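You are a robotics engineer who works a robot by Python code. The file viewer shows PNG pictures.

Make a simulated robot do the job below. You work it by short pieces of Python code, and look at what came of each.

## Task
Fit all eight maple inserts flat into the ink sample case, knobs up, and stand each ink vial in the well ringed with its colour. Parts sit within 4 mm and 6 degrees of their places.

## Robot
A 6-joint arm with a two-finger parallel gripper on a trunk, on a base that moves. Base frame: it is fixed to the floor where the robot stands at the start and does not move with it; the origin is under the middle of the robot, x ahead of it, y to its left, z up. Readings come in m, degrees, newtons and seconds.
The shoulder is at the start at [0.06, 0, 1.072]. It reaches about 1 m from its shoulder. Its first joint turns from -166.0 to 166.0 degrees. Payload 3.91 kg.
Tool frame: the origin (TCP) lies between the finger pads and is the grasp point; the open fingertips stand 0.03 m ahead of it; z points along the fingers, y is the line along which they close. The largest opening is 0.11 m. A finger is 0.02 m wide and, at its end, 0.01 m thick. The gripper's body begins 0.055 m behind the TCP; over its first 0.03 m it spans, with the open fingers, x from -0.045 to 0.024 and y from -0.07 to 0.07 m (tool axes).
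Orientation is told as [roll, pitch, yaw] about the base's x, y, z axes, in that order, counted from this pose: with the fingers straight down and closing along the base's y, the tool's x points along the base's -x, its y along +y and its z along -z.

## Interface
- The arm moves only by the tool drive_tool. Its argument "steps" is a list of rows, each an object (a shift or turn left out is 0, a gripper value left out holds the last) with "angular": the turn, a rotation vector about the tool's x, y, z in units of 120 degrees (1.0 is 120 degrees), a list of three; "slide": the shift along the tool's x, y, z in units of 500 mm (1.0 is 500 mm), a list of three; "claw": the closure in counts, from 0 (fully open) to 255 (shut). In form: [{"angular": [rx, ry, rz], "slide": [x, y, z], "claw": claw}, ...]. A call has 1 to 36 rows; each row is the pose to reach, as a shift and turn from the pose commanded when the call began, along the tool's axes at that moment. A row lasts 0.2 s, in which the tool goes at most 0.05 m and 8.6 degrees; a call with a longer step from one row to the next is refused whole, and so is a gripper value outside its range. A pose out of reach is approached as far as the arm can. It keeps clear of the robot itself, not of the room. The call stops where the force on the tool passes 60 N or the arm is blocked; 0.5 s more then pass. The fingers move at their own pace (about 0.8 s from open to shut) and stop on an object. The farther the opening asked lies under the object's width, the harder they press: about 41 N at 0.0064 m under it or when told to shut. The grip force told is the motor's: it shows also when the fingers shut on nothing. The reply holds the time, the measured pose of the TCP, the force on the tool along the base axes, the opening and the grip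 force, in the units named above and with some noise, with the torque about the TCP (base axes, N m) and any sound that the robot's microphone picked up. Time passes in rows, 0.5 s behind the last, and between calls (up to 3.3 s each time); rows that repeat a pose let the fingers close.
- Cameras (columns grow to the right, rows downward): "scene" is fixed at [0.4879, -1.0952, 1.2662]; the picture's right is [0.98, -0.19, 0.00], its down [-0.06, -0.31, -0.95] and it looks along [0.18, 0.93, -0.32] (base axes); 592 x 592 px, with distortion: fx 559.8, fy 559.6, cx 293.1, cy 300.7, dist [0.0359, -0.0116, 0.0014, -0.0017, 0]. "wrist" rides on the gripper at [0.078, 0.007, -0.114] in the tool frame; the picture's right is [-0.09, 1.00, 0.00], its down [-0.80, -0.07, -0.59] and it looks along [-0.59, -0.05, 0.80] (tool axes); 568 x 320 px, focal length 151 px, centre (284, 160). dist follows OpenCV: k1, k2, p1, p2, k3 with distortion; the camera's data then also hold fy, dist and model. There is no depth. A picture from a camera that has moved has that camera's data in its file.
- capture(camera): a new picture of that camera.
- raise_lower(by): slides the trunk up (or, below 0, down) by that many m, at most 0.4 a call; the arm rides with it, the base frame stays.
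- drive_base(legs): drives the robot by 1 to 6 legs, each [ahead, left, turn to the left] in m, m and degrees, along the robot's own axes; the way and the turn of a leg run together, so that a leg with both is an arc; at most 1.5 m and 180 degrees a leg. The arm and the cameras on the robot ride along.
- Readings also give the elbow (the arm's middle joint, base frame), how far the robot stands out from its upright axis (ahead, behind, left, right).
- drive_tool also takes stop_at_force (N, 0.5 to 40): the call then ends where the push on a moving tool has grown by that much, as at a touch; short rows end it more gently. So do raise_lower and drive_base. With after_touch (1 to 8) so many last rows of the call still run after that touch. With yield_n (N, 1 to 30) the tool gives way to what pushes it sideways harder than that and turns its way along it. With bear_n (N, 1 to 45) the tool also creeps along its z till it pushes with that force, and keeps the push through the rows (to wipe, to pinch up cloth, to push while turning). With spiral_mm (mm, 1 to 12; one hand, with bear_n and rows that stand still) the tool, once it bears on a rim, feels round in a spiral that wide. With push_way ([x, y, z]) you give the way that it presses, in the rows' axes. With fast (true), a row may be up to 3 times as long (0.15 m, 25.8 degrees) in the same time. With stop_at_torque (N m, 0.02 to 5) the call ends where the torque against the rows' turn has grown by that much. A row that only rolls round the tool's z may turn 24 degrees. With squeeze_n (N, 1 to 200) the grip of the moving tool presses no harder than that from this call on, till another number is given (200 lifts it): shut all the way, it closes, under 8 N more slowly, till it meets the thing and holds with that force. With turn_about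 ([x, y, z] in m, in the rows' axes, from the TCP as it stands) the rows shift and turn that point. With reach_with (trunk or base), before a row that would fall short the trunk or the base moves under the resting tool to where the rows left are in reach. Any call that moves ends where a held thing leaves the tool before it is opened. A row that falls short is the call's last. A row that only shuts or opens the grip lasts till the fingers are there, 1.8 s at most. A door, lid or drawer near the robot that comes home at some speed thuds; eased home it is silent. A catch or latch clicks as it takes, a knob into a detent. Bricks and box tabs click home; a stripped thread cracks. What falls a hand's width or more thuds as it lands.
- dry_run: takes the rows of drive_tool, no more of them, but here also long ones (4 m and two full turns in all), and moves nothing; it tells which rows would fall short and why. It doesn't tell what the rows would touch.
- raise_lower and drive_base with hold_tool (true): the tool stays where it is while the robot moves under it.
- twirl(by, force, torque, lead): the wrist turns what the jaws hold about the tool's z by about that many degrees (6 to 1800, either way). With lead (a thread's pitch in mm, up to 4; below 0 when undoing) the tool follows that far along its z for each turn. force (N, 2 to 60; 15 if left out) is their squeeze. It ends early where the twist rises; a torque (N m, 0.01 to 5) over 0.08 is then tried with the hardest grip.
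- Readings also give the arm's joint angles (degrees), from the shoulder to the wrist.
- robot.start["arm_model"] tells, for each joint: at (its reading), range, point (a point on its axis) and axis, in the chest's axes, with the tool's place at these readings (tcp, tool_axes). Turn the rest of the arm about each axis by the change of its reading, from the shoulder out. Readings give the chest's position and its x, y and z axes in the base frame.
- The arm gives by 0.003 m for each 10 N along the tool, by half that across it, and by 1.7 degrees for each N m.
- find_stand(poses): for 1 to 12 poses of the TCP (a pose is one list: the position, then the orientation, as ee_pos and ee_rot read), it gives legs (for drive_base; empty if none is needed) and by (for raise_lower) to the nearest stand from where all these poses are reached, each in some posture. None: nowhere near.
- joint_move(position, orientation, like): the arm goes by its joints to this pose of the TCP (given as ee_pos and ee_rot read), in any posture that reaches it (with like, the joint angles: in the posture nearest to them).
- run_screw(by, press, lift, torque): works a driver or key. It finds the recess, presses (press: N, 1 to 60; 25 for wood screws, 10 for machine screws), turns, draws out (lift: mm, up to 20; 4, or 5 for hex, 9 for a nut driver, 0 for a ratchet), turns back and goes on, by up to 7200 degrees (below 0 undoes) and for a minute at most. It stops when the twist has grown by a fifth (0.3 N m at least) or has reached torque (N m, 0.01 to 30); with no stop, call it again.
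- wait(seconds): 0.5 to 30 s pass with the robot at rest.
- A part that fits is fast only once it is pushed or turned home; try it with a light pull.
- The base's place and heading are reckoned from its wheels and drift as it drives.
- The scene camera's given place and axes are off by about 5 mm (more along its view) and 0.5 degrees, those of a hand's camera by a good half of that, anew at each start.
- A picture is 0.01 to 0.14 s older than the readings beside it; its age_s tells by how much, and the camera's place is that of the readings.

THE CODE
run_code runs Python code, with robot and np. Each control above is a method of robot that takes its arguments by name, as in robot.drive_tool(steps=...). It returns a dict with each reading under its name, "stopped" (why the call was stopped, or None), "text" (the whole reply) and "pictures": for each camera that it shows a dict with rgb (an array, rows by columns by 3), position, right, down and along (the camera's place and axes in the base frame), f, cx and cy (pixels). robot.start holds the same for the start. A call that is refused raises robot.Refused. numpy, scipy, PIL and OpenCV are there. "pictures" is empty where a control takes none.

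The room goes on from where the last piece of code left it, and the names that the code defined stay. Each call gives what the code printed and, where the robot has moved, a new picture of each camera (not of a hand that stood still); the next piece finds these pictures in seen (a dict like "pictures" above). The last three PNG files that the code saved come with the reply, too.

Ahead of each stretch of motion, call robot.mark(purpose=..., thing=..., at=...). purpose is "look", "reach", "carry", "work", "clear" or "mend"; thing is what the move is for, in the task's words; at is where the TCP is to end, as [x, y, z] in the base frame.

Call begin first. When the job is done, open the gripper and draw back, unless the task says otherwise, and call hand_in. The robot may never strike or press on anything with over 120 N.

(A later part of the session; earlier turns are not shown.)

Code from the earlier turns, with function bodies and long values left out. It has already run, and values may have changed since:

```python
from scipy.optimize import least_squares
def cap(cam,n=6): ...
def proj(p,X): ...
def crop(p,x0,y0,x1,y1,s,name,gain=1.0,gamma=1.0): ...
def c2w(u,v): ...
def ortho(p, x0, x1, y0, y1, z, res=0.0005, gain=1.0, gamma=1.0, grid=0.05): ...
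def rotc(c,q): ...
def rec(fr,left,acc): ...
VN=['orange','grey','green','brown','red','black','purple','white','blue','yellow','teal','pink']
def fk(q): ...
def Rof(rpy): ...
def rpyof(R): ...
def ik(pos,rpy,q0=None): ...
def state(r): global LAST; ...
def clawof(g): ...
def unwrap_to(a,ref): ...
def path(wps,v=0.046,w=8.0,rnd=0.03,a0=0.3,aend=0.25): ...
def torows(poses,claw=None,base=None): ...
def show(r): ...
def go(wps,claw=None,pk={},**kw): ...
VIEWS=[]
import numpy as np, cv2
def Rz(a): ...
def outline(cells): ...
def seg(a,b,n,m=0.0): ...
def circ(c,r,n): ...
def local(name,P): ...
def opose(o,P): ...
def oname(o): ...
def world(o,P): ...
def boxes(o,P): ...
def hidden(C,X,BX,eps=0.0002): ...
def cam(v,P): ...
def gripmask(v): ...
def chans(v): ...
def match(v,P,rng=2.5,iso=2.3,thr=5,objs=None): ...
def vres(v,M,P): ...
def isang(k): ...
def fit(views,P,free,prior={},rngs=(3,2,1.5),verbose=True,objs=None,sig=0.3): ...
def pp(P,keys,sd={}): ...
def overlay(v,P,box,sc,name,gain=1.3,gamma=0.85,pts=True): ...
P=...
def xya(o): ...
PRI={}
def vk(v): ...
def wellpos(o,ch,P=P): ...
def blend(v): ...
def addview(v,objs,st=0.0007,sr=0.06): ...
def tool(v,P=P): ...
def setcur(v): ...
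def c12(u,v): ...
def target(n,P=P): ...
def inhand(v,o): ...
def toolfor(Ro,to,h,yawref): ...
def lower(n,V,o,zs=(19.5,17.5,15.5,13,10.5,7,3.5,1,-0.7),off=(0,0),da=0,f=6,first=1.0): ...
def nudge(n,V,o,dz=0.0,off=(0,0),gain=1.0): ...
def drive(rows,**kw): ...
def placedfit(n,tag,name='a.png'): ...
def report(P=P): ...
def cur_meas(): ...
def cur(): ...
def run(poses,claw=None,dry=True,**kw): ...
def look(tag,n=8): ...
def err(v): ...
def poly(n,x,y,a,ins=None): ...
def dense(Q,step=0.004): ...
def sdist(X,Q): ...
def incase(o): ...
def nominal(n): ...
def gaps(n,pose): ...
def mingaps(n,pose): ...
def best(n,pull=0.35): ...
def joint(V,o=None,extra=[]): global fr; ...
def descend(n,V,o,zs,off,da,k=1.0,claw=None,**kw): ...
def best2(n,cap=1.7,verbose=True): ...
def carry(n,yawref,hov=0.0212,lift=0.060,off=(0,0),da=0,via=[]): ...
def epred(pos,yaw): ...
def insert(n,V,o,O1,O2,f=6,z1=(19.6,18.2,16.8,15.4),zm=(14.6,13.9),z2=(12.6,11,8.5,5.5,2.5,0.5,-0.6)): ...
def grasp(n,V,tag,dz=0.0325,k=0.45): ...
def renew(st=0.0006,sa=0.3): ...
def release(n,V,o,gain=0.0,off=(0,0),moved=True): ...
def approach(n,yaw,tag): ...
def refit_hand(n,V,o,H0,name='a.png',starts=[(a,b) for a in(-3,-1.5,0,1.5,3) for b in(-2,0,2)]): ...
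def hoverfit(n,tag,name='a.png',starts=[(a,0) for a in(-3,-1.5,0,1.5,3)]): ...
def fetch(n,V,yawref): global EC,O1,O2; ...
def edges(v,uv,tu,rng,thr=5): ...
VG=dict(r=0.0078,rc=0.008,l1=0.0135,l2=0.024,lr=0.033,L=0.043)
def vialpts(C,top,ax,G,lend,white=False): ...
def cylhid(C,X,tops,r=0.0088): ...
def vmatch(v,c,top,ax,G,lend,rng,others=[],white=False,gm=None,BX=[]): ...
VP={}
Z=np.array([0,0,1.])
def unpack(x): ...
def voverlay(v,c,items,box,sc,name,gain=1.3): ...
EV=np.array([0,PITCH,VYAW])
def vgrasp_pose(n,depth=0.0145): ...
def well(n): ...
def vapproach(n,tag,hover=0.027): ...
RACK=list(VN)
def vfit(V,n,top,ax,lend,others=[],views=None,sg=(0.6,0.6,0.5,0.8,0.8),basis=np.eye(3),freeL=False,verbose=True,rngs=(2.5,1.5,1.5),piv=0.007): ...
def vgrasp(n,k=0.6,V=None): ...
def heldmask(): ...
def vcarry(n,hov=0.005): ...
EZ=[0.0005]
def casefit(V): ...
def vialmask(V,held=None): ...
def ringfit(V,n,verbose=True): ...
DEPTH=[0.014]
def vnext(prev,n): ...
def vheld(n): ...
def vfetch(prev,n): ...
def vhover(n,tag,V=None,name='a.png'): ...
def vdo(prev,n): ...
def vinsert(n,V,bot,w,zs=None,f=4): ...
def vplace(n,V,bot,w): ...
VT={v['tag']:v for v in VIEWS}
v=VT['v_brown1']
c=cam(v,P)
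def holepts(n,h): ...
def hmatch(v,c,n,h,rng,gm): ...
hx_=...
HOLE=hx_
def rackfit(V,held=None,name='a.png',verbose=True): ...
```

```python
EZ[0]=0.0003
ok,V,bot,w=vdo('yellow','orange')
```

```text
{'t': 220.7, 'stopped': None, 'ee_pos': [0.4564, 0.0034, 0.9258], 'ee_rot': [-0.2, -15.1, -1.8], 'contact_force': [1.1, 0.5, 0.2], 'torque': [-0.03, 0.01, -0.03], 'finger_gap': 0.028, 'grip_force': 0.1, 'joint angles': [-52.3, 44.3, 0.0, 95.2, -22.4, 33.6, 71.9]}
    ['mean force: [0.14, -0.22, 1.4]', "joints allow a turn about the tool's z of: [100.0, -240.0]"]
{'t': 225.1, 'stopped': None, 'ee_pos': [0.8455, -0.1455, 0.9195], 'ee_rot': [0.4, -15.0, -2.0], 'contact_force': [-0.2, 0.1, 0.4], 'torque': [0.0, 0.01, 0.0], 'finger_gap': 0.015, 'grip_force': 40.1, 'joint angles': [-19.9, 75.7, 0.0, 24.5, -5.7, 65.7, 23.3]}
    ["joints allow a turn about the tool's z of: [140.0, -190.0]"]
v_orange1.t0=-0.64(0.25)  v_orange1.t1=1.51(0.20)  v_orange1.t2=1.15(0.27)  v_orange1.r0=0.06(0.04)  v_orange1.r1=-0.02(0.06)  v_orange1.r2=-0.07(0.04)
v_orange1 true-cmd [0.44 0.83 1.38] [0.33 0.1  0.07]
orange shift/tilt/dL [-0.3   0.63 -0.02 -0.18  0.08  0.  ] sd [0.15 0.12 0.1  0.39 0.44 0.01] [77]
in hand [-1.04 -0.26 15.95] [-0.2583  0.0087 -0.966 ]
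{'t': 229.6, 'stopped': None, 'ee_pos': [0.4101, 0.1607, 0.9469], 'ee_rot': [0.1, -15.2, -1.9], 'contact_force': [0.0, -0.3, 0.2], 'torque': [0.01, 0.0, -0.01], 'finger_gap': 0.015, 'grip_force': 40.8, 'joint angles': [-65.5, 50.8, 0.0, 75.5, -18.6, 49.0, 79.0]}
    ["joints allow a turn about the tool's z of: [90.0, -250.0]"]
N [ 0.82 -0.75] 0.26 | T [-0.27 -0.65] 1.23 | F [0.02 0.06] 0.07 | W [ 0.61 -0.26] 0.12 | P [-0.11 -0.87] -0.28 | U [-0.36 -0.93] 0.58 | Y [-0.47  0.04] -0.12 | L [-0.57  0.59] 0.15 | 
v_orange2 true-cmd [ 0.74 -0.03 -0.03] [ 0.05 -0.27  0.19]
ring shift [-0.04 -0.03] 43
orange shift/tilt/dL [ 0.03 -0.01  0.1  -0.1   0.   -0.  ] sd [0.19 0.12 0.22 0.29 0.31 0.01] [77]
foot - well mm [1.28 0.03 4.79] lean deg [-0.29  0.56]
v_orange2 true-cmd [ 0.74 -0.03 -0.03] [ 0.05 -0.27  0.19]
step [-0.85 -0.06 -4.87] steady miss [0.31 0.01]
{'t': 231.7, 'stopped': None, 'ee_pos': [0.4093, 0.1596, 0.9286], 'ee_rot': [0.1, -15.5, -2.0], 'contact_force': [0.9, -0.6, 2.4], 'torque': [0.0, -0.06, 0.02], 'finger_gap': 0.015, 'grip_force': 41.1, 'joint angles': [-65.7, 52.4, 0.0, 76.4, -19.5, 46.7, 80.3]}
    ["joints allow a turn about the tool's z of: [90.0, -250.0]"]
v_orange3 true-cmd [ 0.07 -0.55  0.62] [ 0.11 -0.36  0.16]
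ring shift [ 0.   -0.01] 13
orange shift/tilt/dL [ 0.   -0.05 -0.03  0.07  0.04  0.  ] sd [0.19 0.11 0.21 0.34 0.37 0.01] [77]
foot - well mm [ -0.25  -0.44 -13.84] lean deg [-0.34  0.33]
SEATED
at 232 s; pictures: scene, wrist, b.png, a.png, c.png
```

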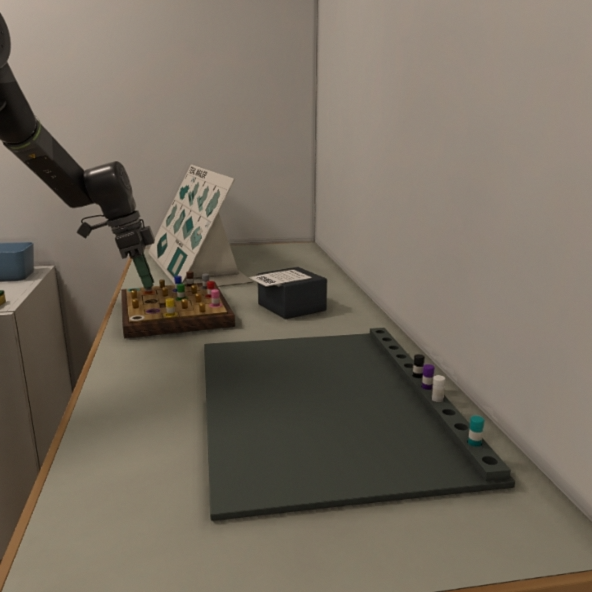

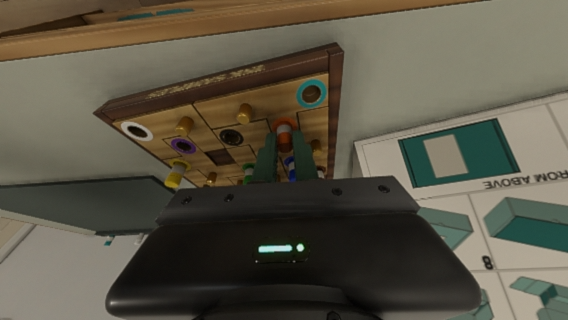

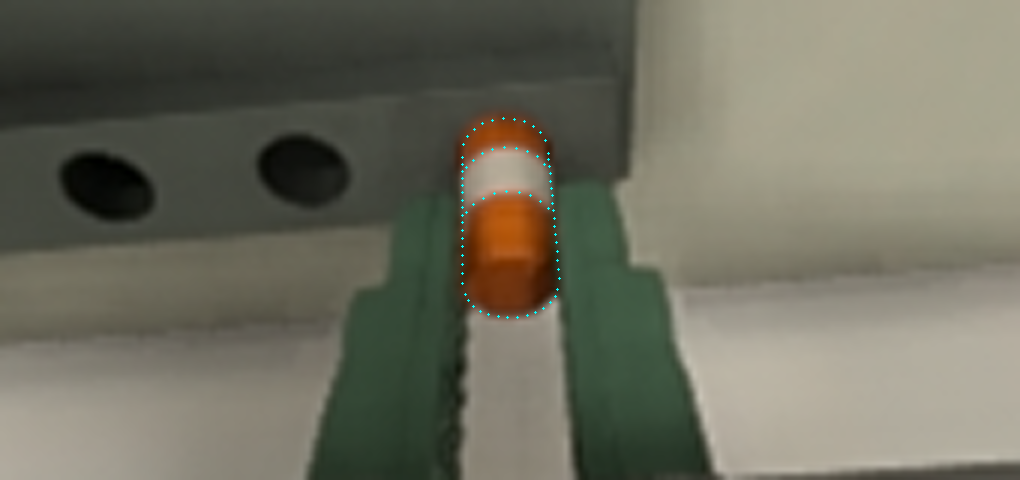

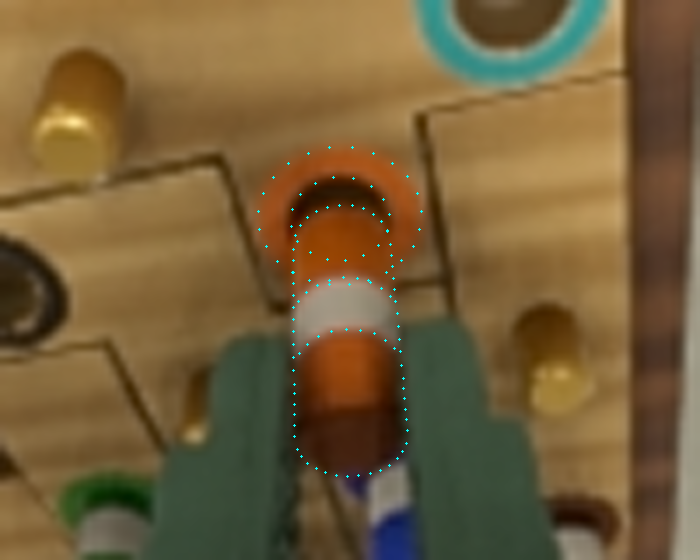

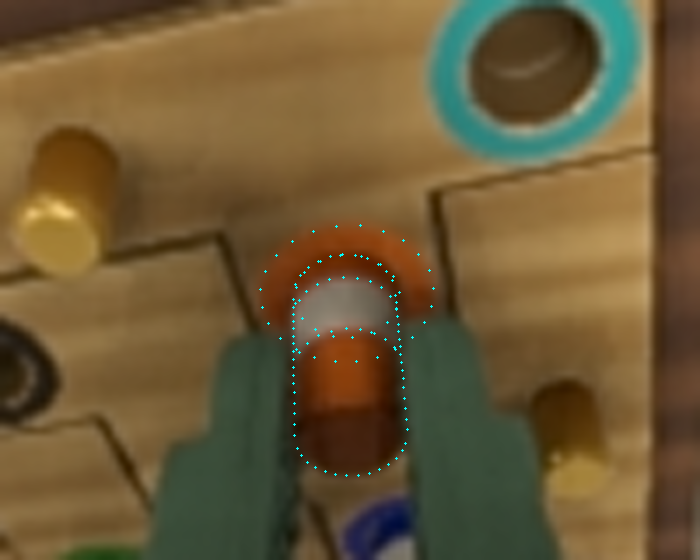

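```python
ok,V,bot,w=vdo('orange','black')
```

```text
{'t': 232.5, 'stopped': None, 'ee_pos': [0.409, 0.1612, 0.927], 'ee_rot': [0.0, -15.4, -1.9], 'contact_force': [-0.3, 0.8, 0.5], 'torque': [-0.02, 0.02, 0.04], 'finger_gap': 0.0277, 'grip_force': 0.1, 'joint angles': [-65.7, 52.5, 0.0, 76.3, -19.5, 46.7, 80.3]}
    ['mean force: [0.35, 0.03, 1.53]', "joints allow a turn about the tool's z of: [90.0, -250.0]"]
{'t': 238.6, 'stopped': None, 'ee_pos': [0.8367, -0.3352, 0.9188], 'ee_rot': [0.1, -15.2, -1.8], 'contact_force': [0.1, -0.6, 0.0], 'torque': [-0.02, 0.04, 0.03], 'finger_gap': 0.0147, 'grip_force': 41.2, 'joint angles': [-5.6, 69.8, 0.0, 36.9, -2.1, 58.1, 8.2]}
    ["joints allow a turn about the tool's z of: [160.0, -180.0]"]
v_black1.t0=-0.15(0.15)  v_black1.t1=-0.15(0.17)  v_black1.t2=-0.70(0.14)  v_black1.r0=0.09(0.03)  v_black1.r1=-0.01(0.06)  v_black1.r2=-0.14(0.03)
v_black1 true-cmd [ 0.71 -0.46 -0.27] [ 0.09 -0.16  0.08]
black shift/tilt/dL [-0.07 -0.44 -0.02  0.49  0.1   0.  ] sd [0.16 0.13 0.1  0.39 0.42 0.01] [77]
in hand [-1.68 -0.02 14.24] [-0.2635 -0.0069 -0.9646]
{'t': 244.1, 'stopped': None, 'ee_pos': [0.4153, 0.0946, 0.9452], 'ee_rot': [0.1, -15.2, -1.8], 'contact_force': [-1.1, -0.2, 0.0], 'torque': [-0.01, -0.02, 0.01], 'finger_gap': 0.0147, 'grip_force': 41.1, 'joint angles': [-62.0, 46.1, 0.0, 86.3, -20.4, 42.4, 78.2]}
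    ["joints allow a turn about the tool's z of: [90.0, -250.0]"]
N [ 0.82 -0.75] 0.26 | T [-0.27 -0.65] 1.23 | F [ 0.15 -0.13] 0.15 | W [ 0.61 -0.27] 0.10 | P [-0.11 -0.91] -0.28 | U [-0.61 -0.88] 0.61 | Y [-0.78  0.05] -0.01 | L [-0.56  0.6 ] 0.16 | 
v_black2 true-cmd [-0.79 -0.38 -0.06] [ 0.01 -0.18  0.2 ]
ring shift [-0.04  0.06] 32
black shift/tilt/dL [ 0.13 -0.25 -0.02  0.11 -0.13 -0.  ] sd [0.19 0.11 0.21 0.32 0.37 0.01] [77]
foot - well mm [-0.55 -0.56  4.64] lean deg [-0.05 -0.52]
v_black2 true-cmd [-0.79 -0.38 -0.06] [ 0.01 -0.18  0.2 ]
step [-0.09  0.33 -4.73] steady miss [-0.14 -0.15]
{'t': 246.6, 'stopped': "stopped in row 9: the force on the tool changed by as much as was asked; the commanded pose now lies on the row's line, as far along as the tool got", 'ee_pos': [0.4163, 0.0958, 0.9269], 'ee_rot': [0.0, -15.2, -1.8], 'contact_force': [-0.2, 0.3, -0.6], 'torque': [0.0, 0.01, -0.02], 'finger_gap': 0.0147, 'grip_force': 41.2, 'joint angles': [-61.8, 48.0, 0.0, 86.6, -21.2, 40.4, 79.2]}
    ["joints allow a turn about the tool's z of: [90.0, -250.0]", "stopped in row 9: the force on the tool changed by as much as was asked; the commanded pose now lies on the row's line, as far along as the tool got"]
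!! stopped, CMD reset
v_black3 true-cmd [ 0.74 -0.22  0.1 ] [ 0.03 -0.17  0.19]
ring shift [0.17 0.17] 14
black shift/tilt/dL [ 0.1  -0.32 -0.01  0.15 -0.01  0.  ] sd [0.19 0.11 0.21 0.34 0.37 0.01] [77]
foot - well mm [  0.56  -0.21 -13.02] lean deg [ 0.08 -0.57]
SEATED
at 247 s; pictures: scene, wrist, b.png, a.png, c.png
```

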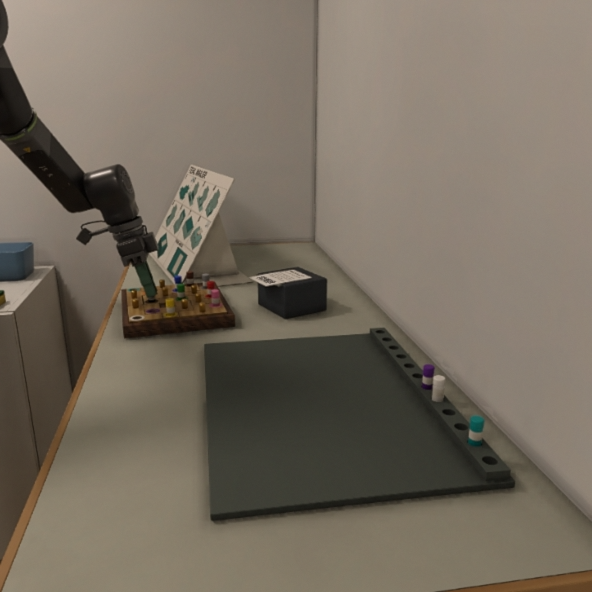

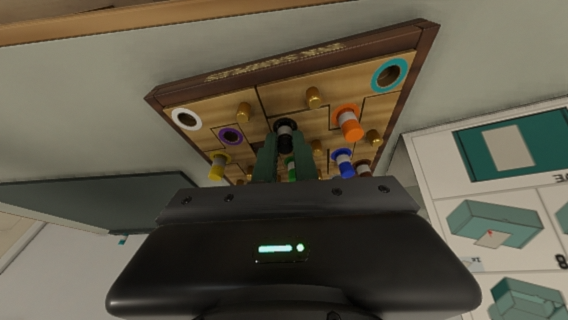

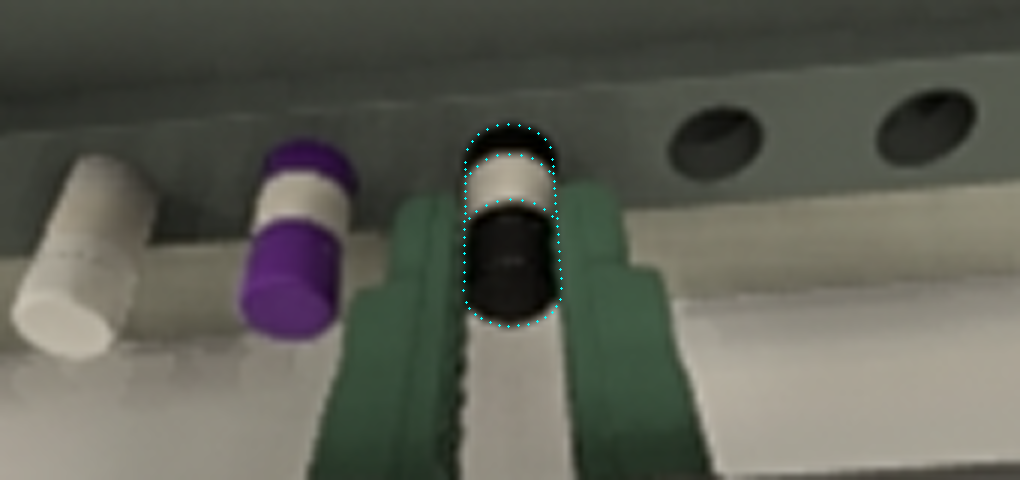

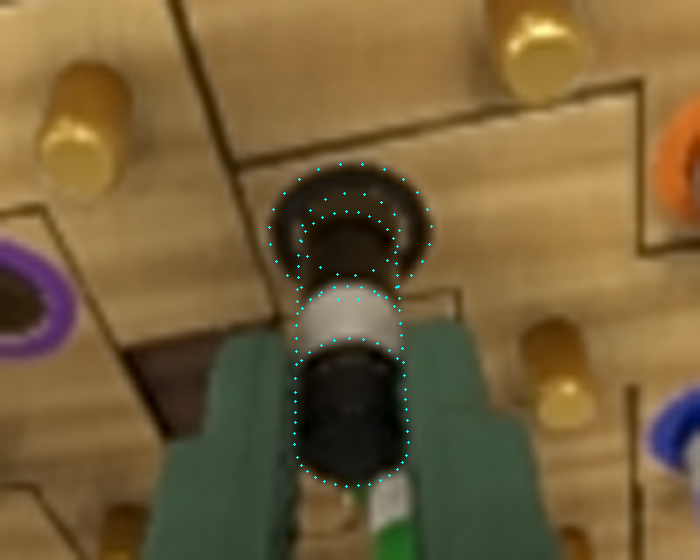

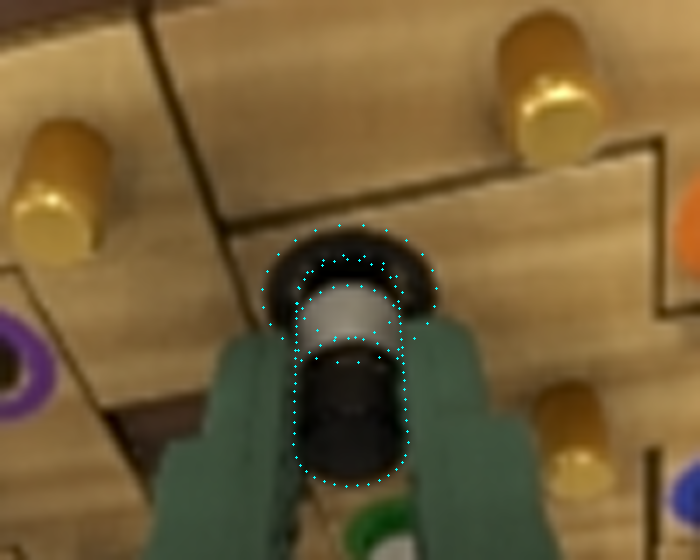

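```python
DEPTH[0]=0.0141
ok,V,bot,w=vdo('black','purple')
```

```text
{'t': 247.4, 'stopped': None, 'ee_pos': [0.4155, 0.0952, 0.9262], 'ee_rot': [0.0, -15.2, -1.7], 'contact_force': [0.1, 0.5, -0.6], 'torque': [0.01, 0.01, 0.01], 'finger_gap': 0.0279, 'grip_force': 0.0, 'joint angles': [-61.9, 47.9, 0.0, 86.6, -21.2, 40.5, 79.2]}
    ['mean force: [0.01, -0.03, -0.01]', "joints allow a turn about the tool's z of: [90.0, -250.0]"]
{'t': 253.1, 'stopped': None, 'ee_pos': [0.8365, -0.3737, 0.9205], 'ee_rot': [0.0, -15.1, -1.8], 'contact_force': [0.0, -1.0, 1.7], 'torque': [-0.01, -0.03, 0.02], 'finger_gap': 0.015, 'grip_force': 41.1, 'joint angles': [-2.5, 69.6, 0.0, 36.7, -1.2, 58.5, 4.7]}
    ["joints allow a turn about the tool's z of: [160.0, -170.0]"]
v_purple1.t0=-0.82(0.15)  v_purple1.t1=-0.96(0.17)  v_purple1.t2=-0.73(0.14)  v_purple1.r0=0.08(0.03)  v_purple1.r1=0.01(0.06)  v_purple1.r2=-0.17(0.03)
v_purple1 true-cmd [ 1.28 -1.44  1.53] [ 0.03 -0.07  0.09]
purple shift/tilt/dL [-0.47 -1.41 -0.05  0.28  0.04  0.  ] sd [0.16 0.12 0.1  0.4  0.45 0.01] [77]
in hand [-0.35 -0.15 16.13] [-0.2609 -0.0043 -0.9654]
{'t': 258.3, 'stopped': None, 'ee_pos': [0.4224, 0.0312, 0.9484], 'ee_rot': [0.0, -15.1, -1.7], 'contact_force': [0.8, 0.0, 0.2], 'torque': [0.03, 0.01, 0.03], 'finger_gap': 0.015, 'grip_force': 41.4, 'joint angles': [-57.6, 41.8, 0.0, 95.0, -21.7, 37.3, 76.0]}
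    ["joints allow a turn about the tool's z of: [90.0, -250.0]"]
N [ 0.79 -0.65] 0.25 | T [-0.26 -0.69] 1.23 | F [ 0.12 -0.15] 0.20 | W [ 0.69 -0.04] 0.18 | P [-0.11 -0.9 ] -0.28 | U [-0.74 -0.74] 0.59 | Y [-0.83  0.18] 0.00 | L [-0.57  0.7 ] 0.21 | 
v_purple2 true-cmd [-0.12  0.33  0.18] [-0.04 -0.07  0.2 ]
ring shift [0.1  0.03] 37
purple shift/tilt/dL [ 0.12  0.01 -0.04  0.02 -0.16 -0.  ] sd [0.19 0.12 0.22 0.35 0.37 0.01] [77]
foot - well mm [-0.04  0.35  4.85] lean deg [-0.12 -0.23]
v_purple2 true-cmd [-0.12  0.33  0.18] [-0.04 -0.07  0.2 ]
step [-0.13 -0.15 -4.8 ] steady miss [0.05 0.13]
{'t': 260.9, 'stopped': "stopped in row 9: the force on the tool changed by as much as was asked; the commanded pose now lies on the row's line, as far along as the tool got", 'ee_pos': [0.424, 0.0322, 0.9288], 'ee_rot': [0.0, -15.1, -1.7], 'contact_force': [0.4, 0.1, 0.0], 'torque': [0.03, -0.01, -0.03], 'finger_gap': 0.015, 'grip_force': 41.0, 'joint angles': [-57.5, 43.7, 0.0, 95.7, -23.1, 34.8, 77.5]}
    ["joints allow a turn about the tool's z of: [90.0, -250.0]", "stopped in row 9: the force on the tool changed by as much as was asked; the commanded pose now lies on the row's line, as far along as the tool got"]
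!! stopped, CMD reset
v_purple3 true-cmd [0.21 0.01 0.36] [-0.04 -0.15  0.19]
ring shift [0.17 0.14] 16
purple shift/tilt/dL [ 0.09 -0.05 -0.07  0.15 -0.08  0.  ] sd [0.19 0.1  0.21 0.33 0.37 0.01] [77]
foot - well mm [  0.1   -0.22 -13.1 ] lean deg [-0.12 -0.35]
SEATED
at 261 s; pictures: scene, wrist, b.png, a.png, c.png
```

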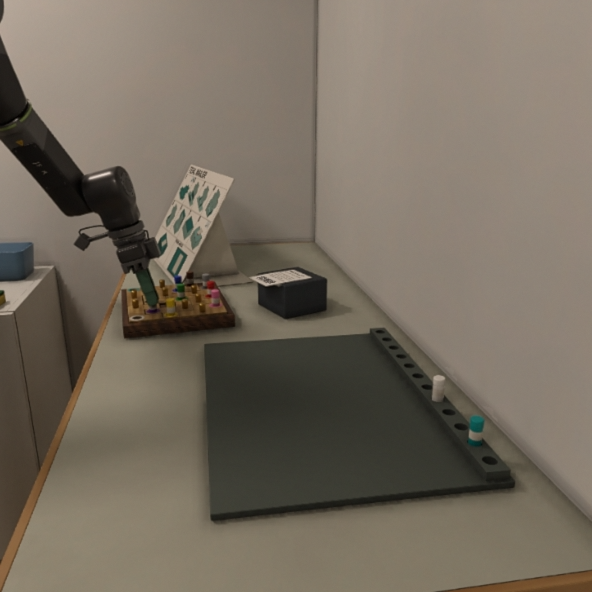

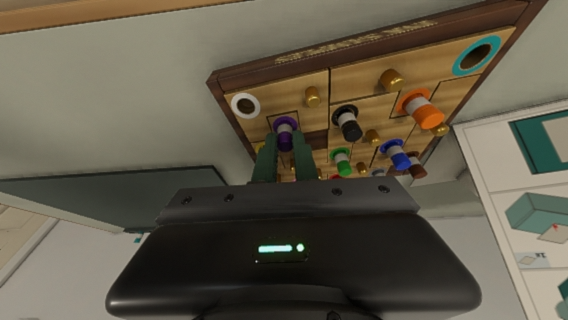

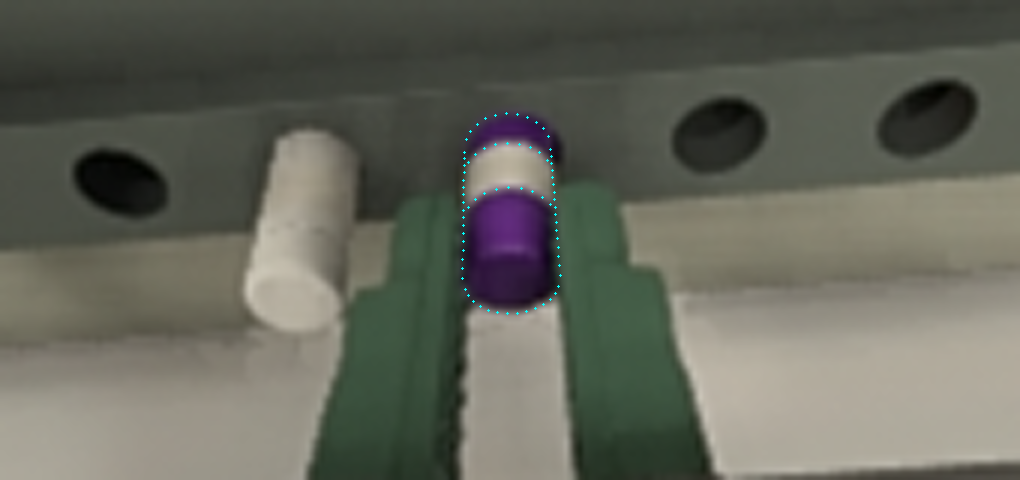

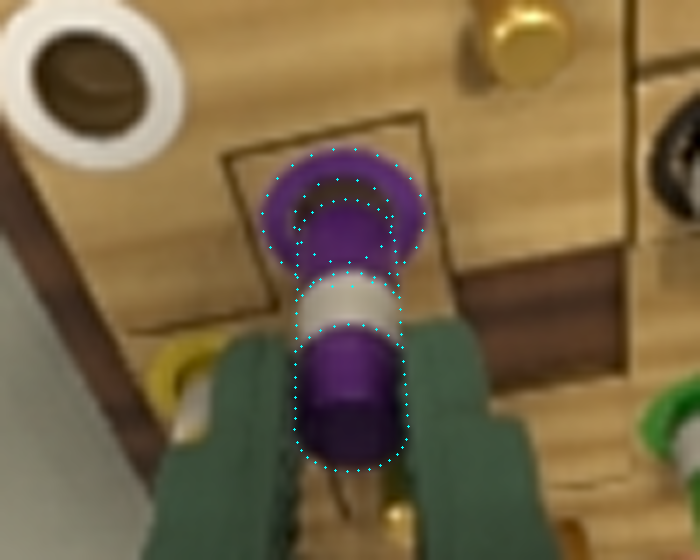

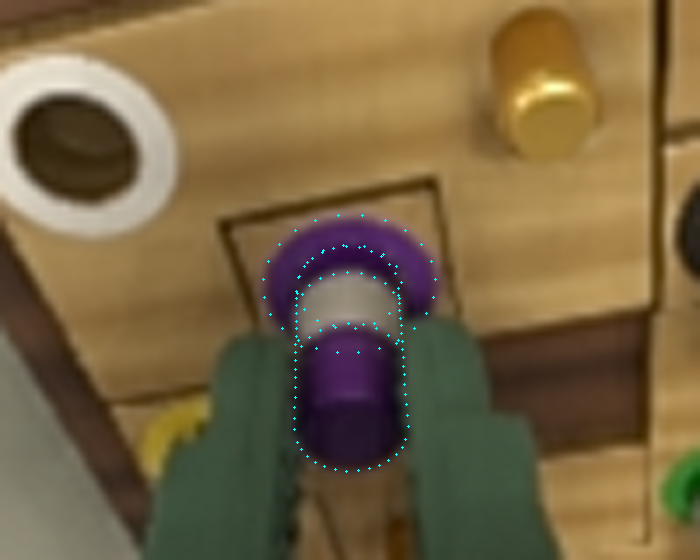

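```python
ok,V,bot,w=vdo('purple','teal')
```

```text
{'t': 262.0, 'stopped': None, 'ee_pos': [0.4236, 0.0322, 0.9283], 'ee_rot': [-0.1, -15.1, -1.8], 'contact_force': [-1.3, 0.4, 0.6], 'torque': [-0.02, -0.01, -0.03], 'finger_gap': 0.0279, 'grip_force': 0.0, 'joint angles': [-57.5, 43.8, 0.0, 95.7, -23.1, 34.9, 77.6]}
    ['mean force: [-0.03, 0.04, 0.07]', "joints allow a turn about the tool's z of: [90.0, -250.0]"]
{'t': 268.6, 'stopped': None, 'ee_pos': [0.8288, -0.5264, 0.9193], 'ee_rot': [0.0, -15.0, -1.9], 'contact_force': [0.2, -0.4, -1.2], 'torque': [0.0, 0.0, -0.01], 'finger_gap': 0.0148, 'grip_force': 40.5, 'joint angles': [9.4, 72.3, 0.0, 30.4, 2.3, 62.2, -8.5]}
    ["joints allow a turn about the tool's z of: [180.0, -160.0]"]
v_teal1.t0=0.15(0.20)  v_teal1.t1=0.21(0.17)  v_teal1.t2=-0.12(0.21)  v_teal1.r0=0.02(0.04)  v_teal1.r1=-0.01(0.06)  v_teal1.r2=-0.04(0.04)
v_teal1 true-cmd [ 0.35 -0.96 -0.46] [0.02 0.08 0.08]
teal shift/tilt/dL [-0.58 -1.16 -0.06  0.26 -0.02 -0.  ] sd [0.16 0.12 0.1  0.39 0.46 0.01] [77]
in hand [-1.99 -0.32 14.21] [-0.2573 -0.0042 -0.9663]
{'t': 275.1, 'stopped': None, 'ee_pos': [0.3746, 0.1878, 0.9447], 'ee_rot': [0.0, -15.1, -1.8], 'contact_force': [0.3, -0.2, -0.3], 'torque': [0.03, 0.04, 0.01], 'finger_gap': 0.0148, 'grip_force': 40.5, 'joint angles': [-69.9, 51.7, 0.0, 73.9, -18.5, 51.0, 82.9]}
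    ["joints allow a turn about the tool's z of: [90.0, -250.0]"]
N [ 0.8  -0.63] 0.24 | T [-0.26 -0.69] 1.23 | F [0.13 0.06] 0.15 | W [ 0.69 -0.11] 0.20 | P [-0.11 -0.9 ] -0.28 | U [-0.58 -0.8 ] 0.66 | Y [-0.73  0.07] 0.03 | L [-0.57  0.7 ] 0.21 | 
v_teal2 true-cmd [ 0.3  -1.16  0.71] [-0.01 -0.05  0.22]
ring shift [ 0.25 -0.14] 38
teal shift/tilt/dL [ 0.06  0.19 -0.09  0.22 -0.12 -0.  ] sd [0.19 0.12 0.21 0.31 0.3  0.01] [77]
foot - well mm [ 0.04 -0.55  5.34] lean deg [-0.27 -0.44]
v_teal2 true-cmd [ 0.3  -1.16  0.71] [-0.01 -0.05  0.22]
step [ 0.07 -0.14 -4.97] steady miss [ 0.2  -0.46]
{'t': 277.7, 'stopped': "stopped in row 9: the force on the tool changed by as much as was asked; the commanded pose now lies on the row's line, as far along as the tool got", 'ee_pos': [0.3743, 0.1888, 0.9269], 'ee_rot': [-0.1, -15.0, -1.8], 'contact_force': [0.2, 0.3, -0.6], 'torque': [0.02, -0.04, -0.01], 'finger_gap': 0.0148, 'grip_force': 41.4, 'joint angles': [-69.9, 53.4, 0.0, 74.1, -19.0, 49.2, 83.7]}
    ["joints allow a turn about the tool's z of: [80.0, -250.0]", "stopped in row 9: the force on the tool changed by as much as was asked; the commanded pose now lies on the row's line, as far along as the tool got"]
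!! stopped, CMD reset
v_teal3 true-cmd [0.96 0.01 0.02] [-0.06 -0.07  0.19]
ring shift [ 0.03 -0.02] 12
teal shift/tilt/dL [ 0.03  0.08 -0.07  0.04  0.    0.  ] sd [0.19 0.13 0.22 0.36 0.38 0.01] [77]
foot - well mm [  0.9    0.07 -13.06] lean deg [-0.17 -0.22]
SEATED
at 278 s; pictures: scene, wrist, b.png, a.png, c.png
```

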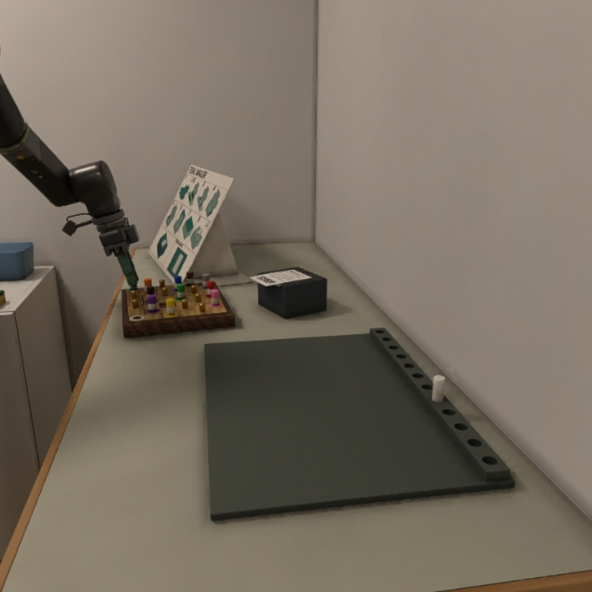

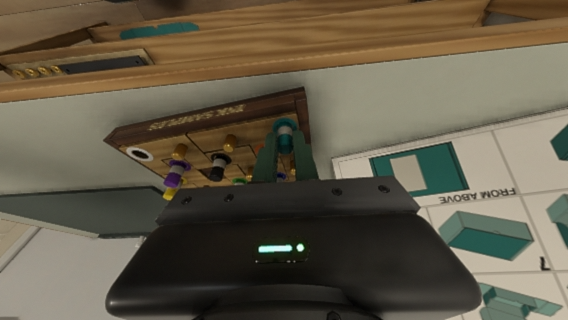

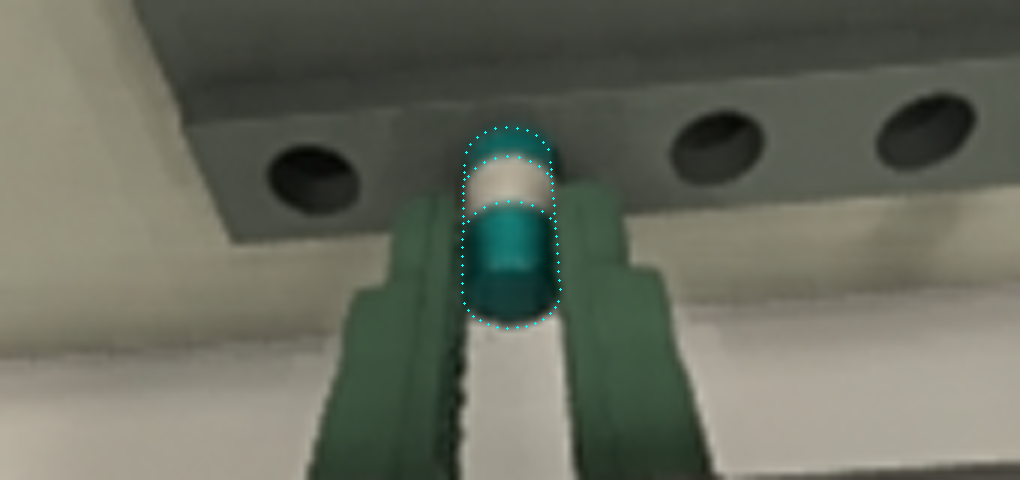

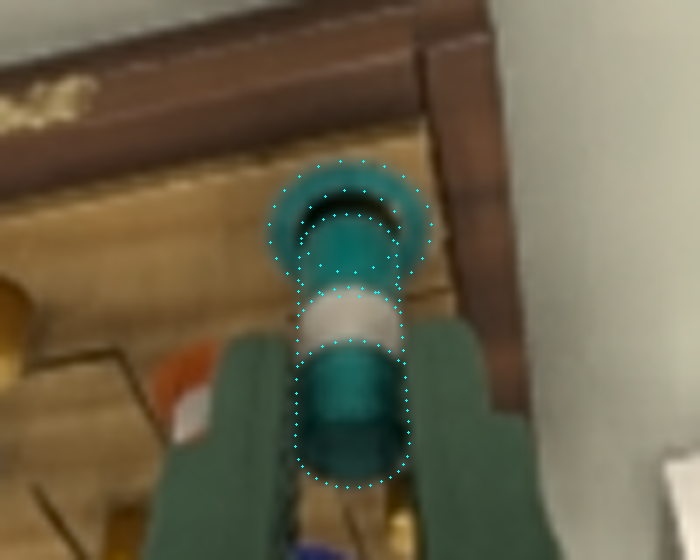

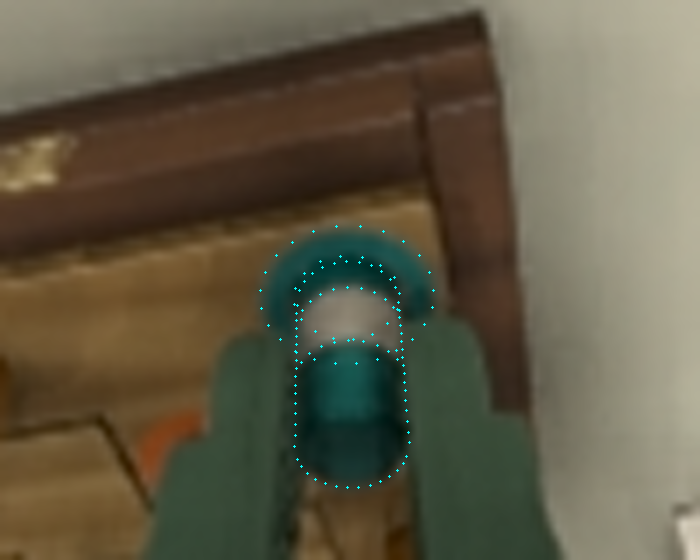

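```python
V,bot,w=vfetch('teal','white')
```

```text
{'t': 278.4, 'stopped': None, 'ee_pos': [0.3737, 0.1892, 0.9263], 'ee_rot': [-0.1, -15.0, -1.8], 'contact_force': [-0.5, -0.8, -0.8], 'torque': [-0.02, 0.03, 0.0], 'finger_gap': 0.0279, 'grip_force': 0.0, 'joint angles': [-69.9, 53.5, 0.0, 74.1, -19.0, 49.2, 83.7]}
    ['mean force: [0.01, -0.14, -0.36]', "joints allow a turn about the tool's z of: [80.0, -250.0]"]
{'t': 285.4, 'stopped': None, 'ee_pos': [0.8331, -0.41, 0.9212], 'ee_rot': [-0.1, -15.0, -1.8], 'contact_force': [0.3, 0.6, -0.2], 'torque': [0.03, -0.05, 0.0], 'finger_gap': 0.015, 'grip_force': 41.1, 'joint angles': [0.3, 69.7, 0.0, 36.4, -0.5, 58.8, 1.6]}
    ["joints allow a turn about the tool's z of: [170.0, -170.0]"]
v_white1.t0=0.23(0.16)  v_white1.t1=-0.03(0.18)  v_white1.t2=-0.92(0.14)  v_white1.r0=0.06(0.03)  v_white1.r1=-0.00(0.06)  v_white1.r2=-0.09(0.03)
v_white1 true-cmd [0.34 0.4  0.33] [-0.03  0.09  0.11]
white shift/tilt/dL [-0.33  0.48 -0.02  0.41  0.06  0.  ] sd [0.18 0.12 0.1  0.35 0.42 0.01] [59]
in hand [-1.78 -0.35 15.34] [-0.2586 -0.0075 -0.966 ]
{'t': 290.9, 'stopped': None, 'ee_pos': [0.393, -0.0051, 0.946], 'ee_rot': [-0.1, -15.0, -1.8], 'contact_force': [0.0, 0.3, 1.0], 'torque': [0.03, 0.0, 0.0], 'finger_gap': 0.015, 'grip_force': 40.9, 'joint angles': [-58.2, 38.1, 0.0, 103.6, -24.3, 33.1, 79.8]}
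    ["joints allow a turn about the tool's z of: [90.0, -250.0]"]
N [ 0.77 -0.6 ] 0.24 | T [-0.26 -0.69] 1.23 | F [0.19 0.06] 0.17 | W [ 0.75 -0.08] 0.26 | P [-0.11 -0.85] -0.29 | U [-0.81 -0.63] 0.58 | Y [-0.75  0.48] -0.02 | L [-0.52  0.74] 0.23 | 
v_white2 true-cmd [ 0.18 -0.18 -0.46] [-0.05  0.06  0.2 ]
ring shift [ 0.02 -0.02] 36
white shift/tilt/dL [ 0.02  0.12  0.01  0.16 -0.01  0.  ] sd [0.2  0.12 0.22 0.28 0.31 0.01] [59]
foot - well mm [ 0.27 -0.07  4.25] lean deg [ 0.03 -0.54]
at 291 s; pictures: scene, wrist, b.png, a.png
```

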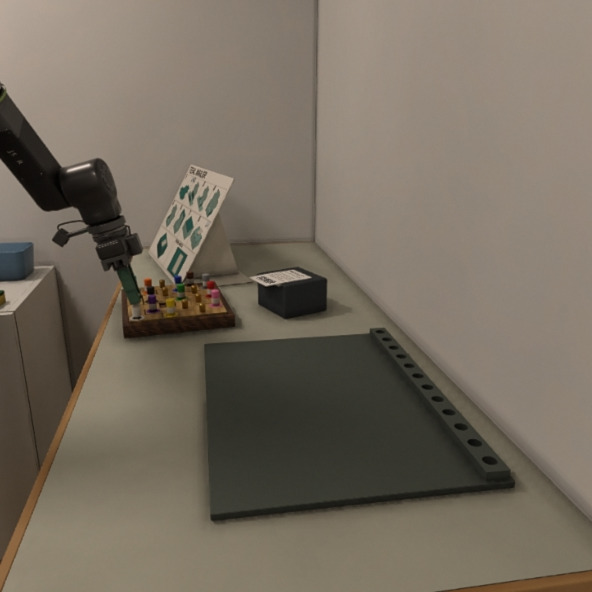

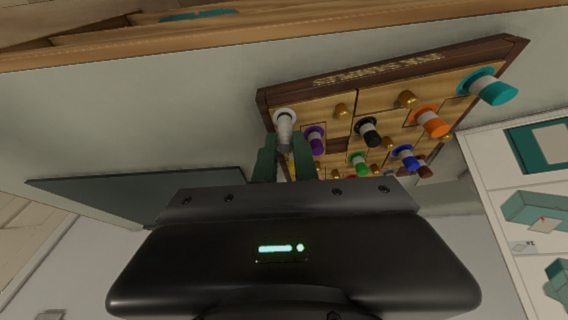

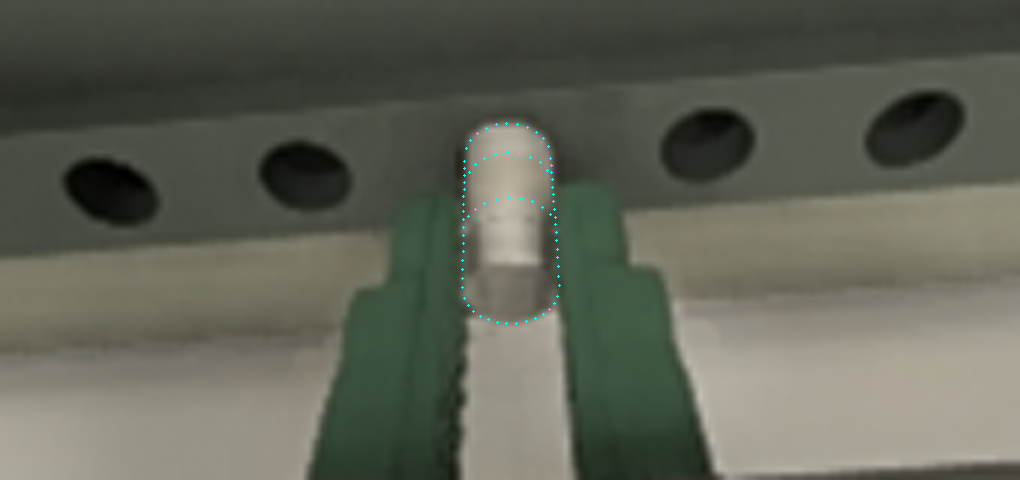

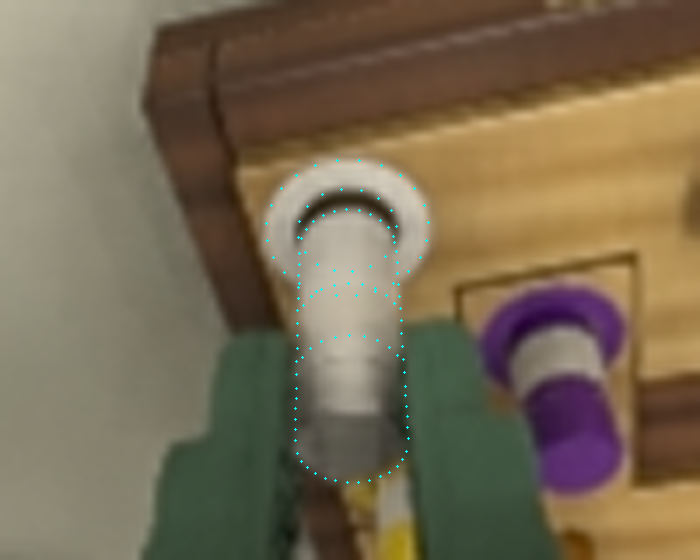

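```python
ok,V,bot,w=vplace('white',V,bot,w)
print(ok, cur())
```

```text
v_white2 true-cmd [ 0.18 -0.18 -0.46] [-0.05  0.06  0.2 ]
step [-0.27 -0.02 -4.59] steady miss [ 0.18 -0.09]
{'t': 293.5, 'stopped': "stopped in row 9: the force on the tool changed by as much as was asked; the commanded pose now lies on the row's line, as far along as the tool got", 'ee_pos': [0.3929, -0.0027, 0.9284], 'ee_rot': [-0.1, -15.0, -1.8], 'contact_force': [0.7, 0.1, -0.8], 'torque': [0.01, -0.03, -0.02], 'finger_gap': 0.015, 'grip_force': 41.1, 'joint angles': [-58.1, 40.2, 0.0, 104.4, -26.2, 30.5, 82.0]}
    ["joints allow a turn about the tool's z of: [90.0, -250.0]", "stopped in row 9: the force on the tool changed by as much as was asked; the commanded pose now lies on the row's line, as far along as the tool got"]
!! stopped, CMD reset
v_white3 true-cmd [ 0.22 -0.01 -0.01] [-0.16  0.06  0.15]
ring shift [-0.05  0.05] 14
white shift/tilt/dL [-0.29 -0.03 -0.24 -0.17  0.35  0.  ] sd [0.21 0.14 0.25 0.34 0.38 0.01] [59]
foot - well mm [ -0.45  -0.48 -12.91] lean deg [ 0.39 -0.1 ]
NOT SEATED
False (array([ 0.39222054, -0.00316186,  0.92808823]), array([  0., -15.,  -2.]))
at 293 s; pictures: scene, wrist, c.png
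```

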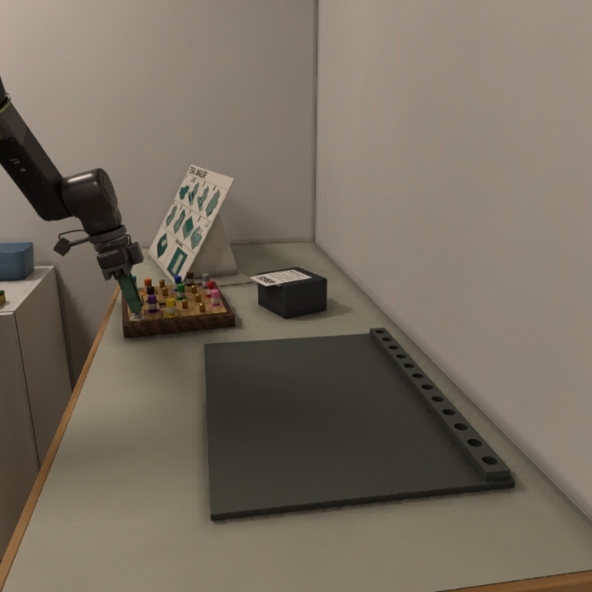

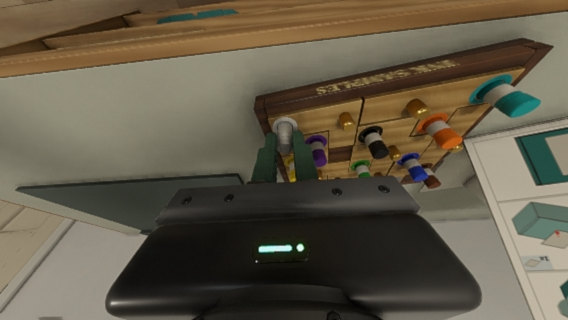

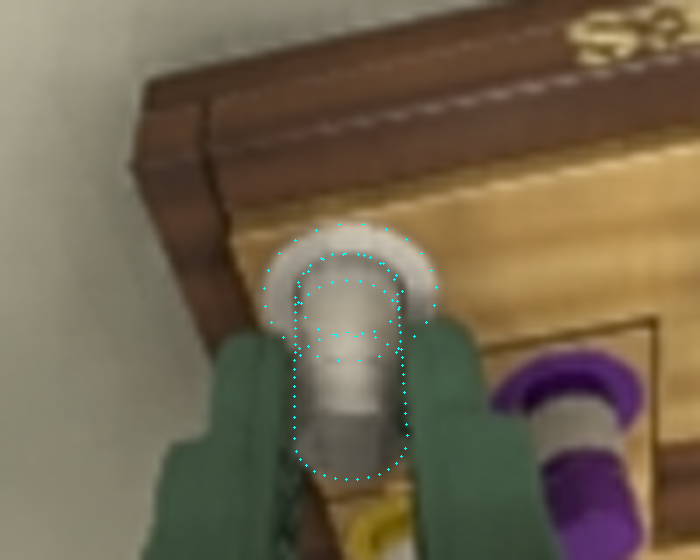

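```python
robot.mark(purpose='clear',thing='white ink vial',at=[0.43,0.06,1.06])
p,e=cur()
r=run([(p,e)],[clawof(0.028)],dry=False)
wps=[([p[0],p[1],0.99],EV),([0.43,0.06,1.06],[0,0,0])]
ps=path(wps)
print(len(ps))
for q in ps: print(np.round(q[0],3),q[1] if len(np.shape(q[1]))==1 else '')
```

```text
{'t': 294.2, 'stopped': None, 'ee_pos': [0.3925, -0.003, 0.9291], 'ee_rot': [-0.2, -15.0, -1.8], 'contact_force': [0.1, 0.1, 0.0], 'torque': [0.0, 0.01, 0.0], 'finger_gap': 0.0278, 'grip_force': 0.1, 'joint angles': [-58.1, 40.3, 0.0, 104.3, -26.2, 30.5, 81.9]}
    ['mean force: [-0.16, 0.16, 0.23]', "joints allow a turn about the tool's z of: [90.0, -250.0]"]
7
[ 0.392 -0.003  0.939] [  0. -15.  -2.]
[ 0.392 -0.003  0.962] [  0.         -14.9889033   -1.99852044]
[0.397 0.004 0.994] [  0.         -13.27677934  -1.77023725]
[0.409 0.025 1.021] [ 0.         -8.25588536 -1.10078471]
[0.42  0.043 1.041] [ 0.         -4.12794268 -0.55039236]
[0.427 0.054 1.054] [ 0.         -1.37598089 -0.18346412]
[0.43 0.06 1.06] [0. 0. 0.]
at 294 s; pictures: scene, wrist
```

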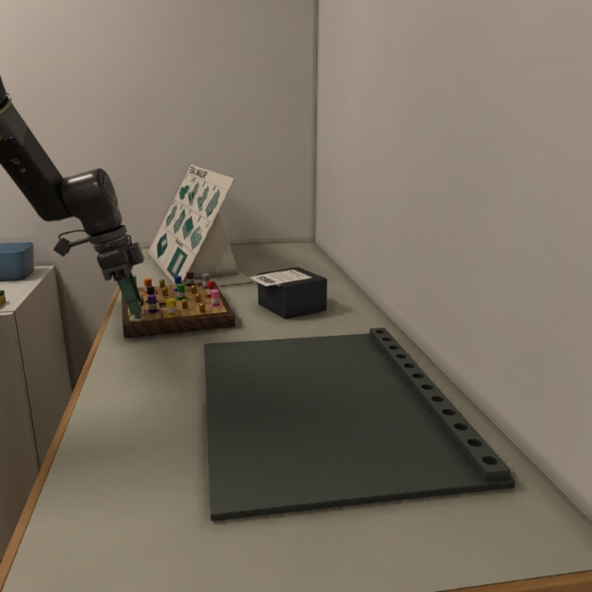

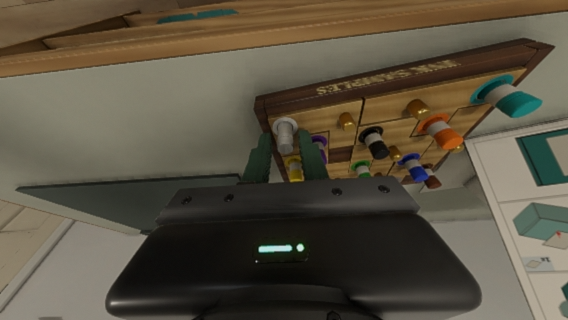

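```python
c0=clawof(0.028)
claws=[c0,c0,c0,int(c0*0.6),int(c0*0.25),0,0]
r=run(ps,claws)
a=cap('wrist'); s=cap('scene')
crop(s,110,255,250,345,7,'a.png',1.3,0.8)
crop(a,150,20,430,200,4,'b.png',1.2,0.85)
```

```text
{'t': 296.2, 'stopped': None, 'ee_pos': [0.4314, 0.0605, 1.0603], 'ee_rot': [-0.2, 0.0, 0.0], 'contact_force': [-0.5, 0.5, -0.3], 'torque': [0.0, -0.01, -0.04], 'finger_gap': 0.1099, 'grip_force': 0.0, 'joint angles': [-54.0, 37.2, 0.0, 74.2, -0.1, 68.6, 53.8]}
    ["joints allow a turn about the tool's z of: [110.0, -220.0]"]
at 296 s; pictures: scene, wrist, a.png, b.png
```

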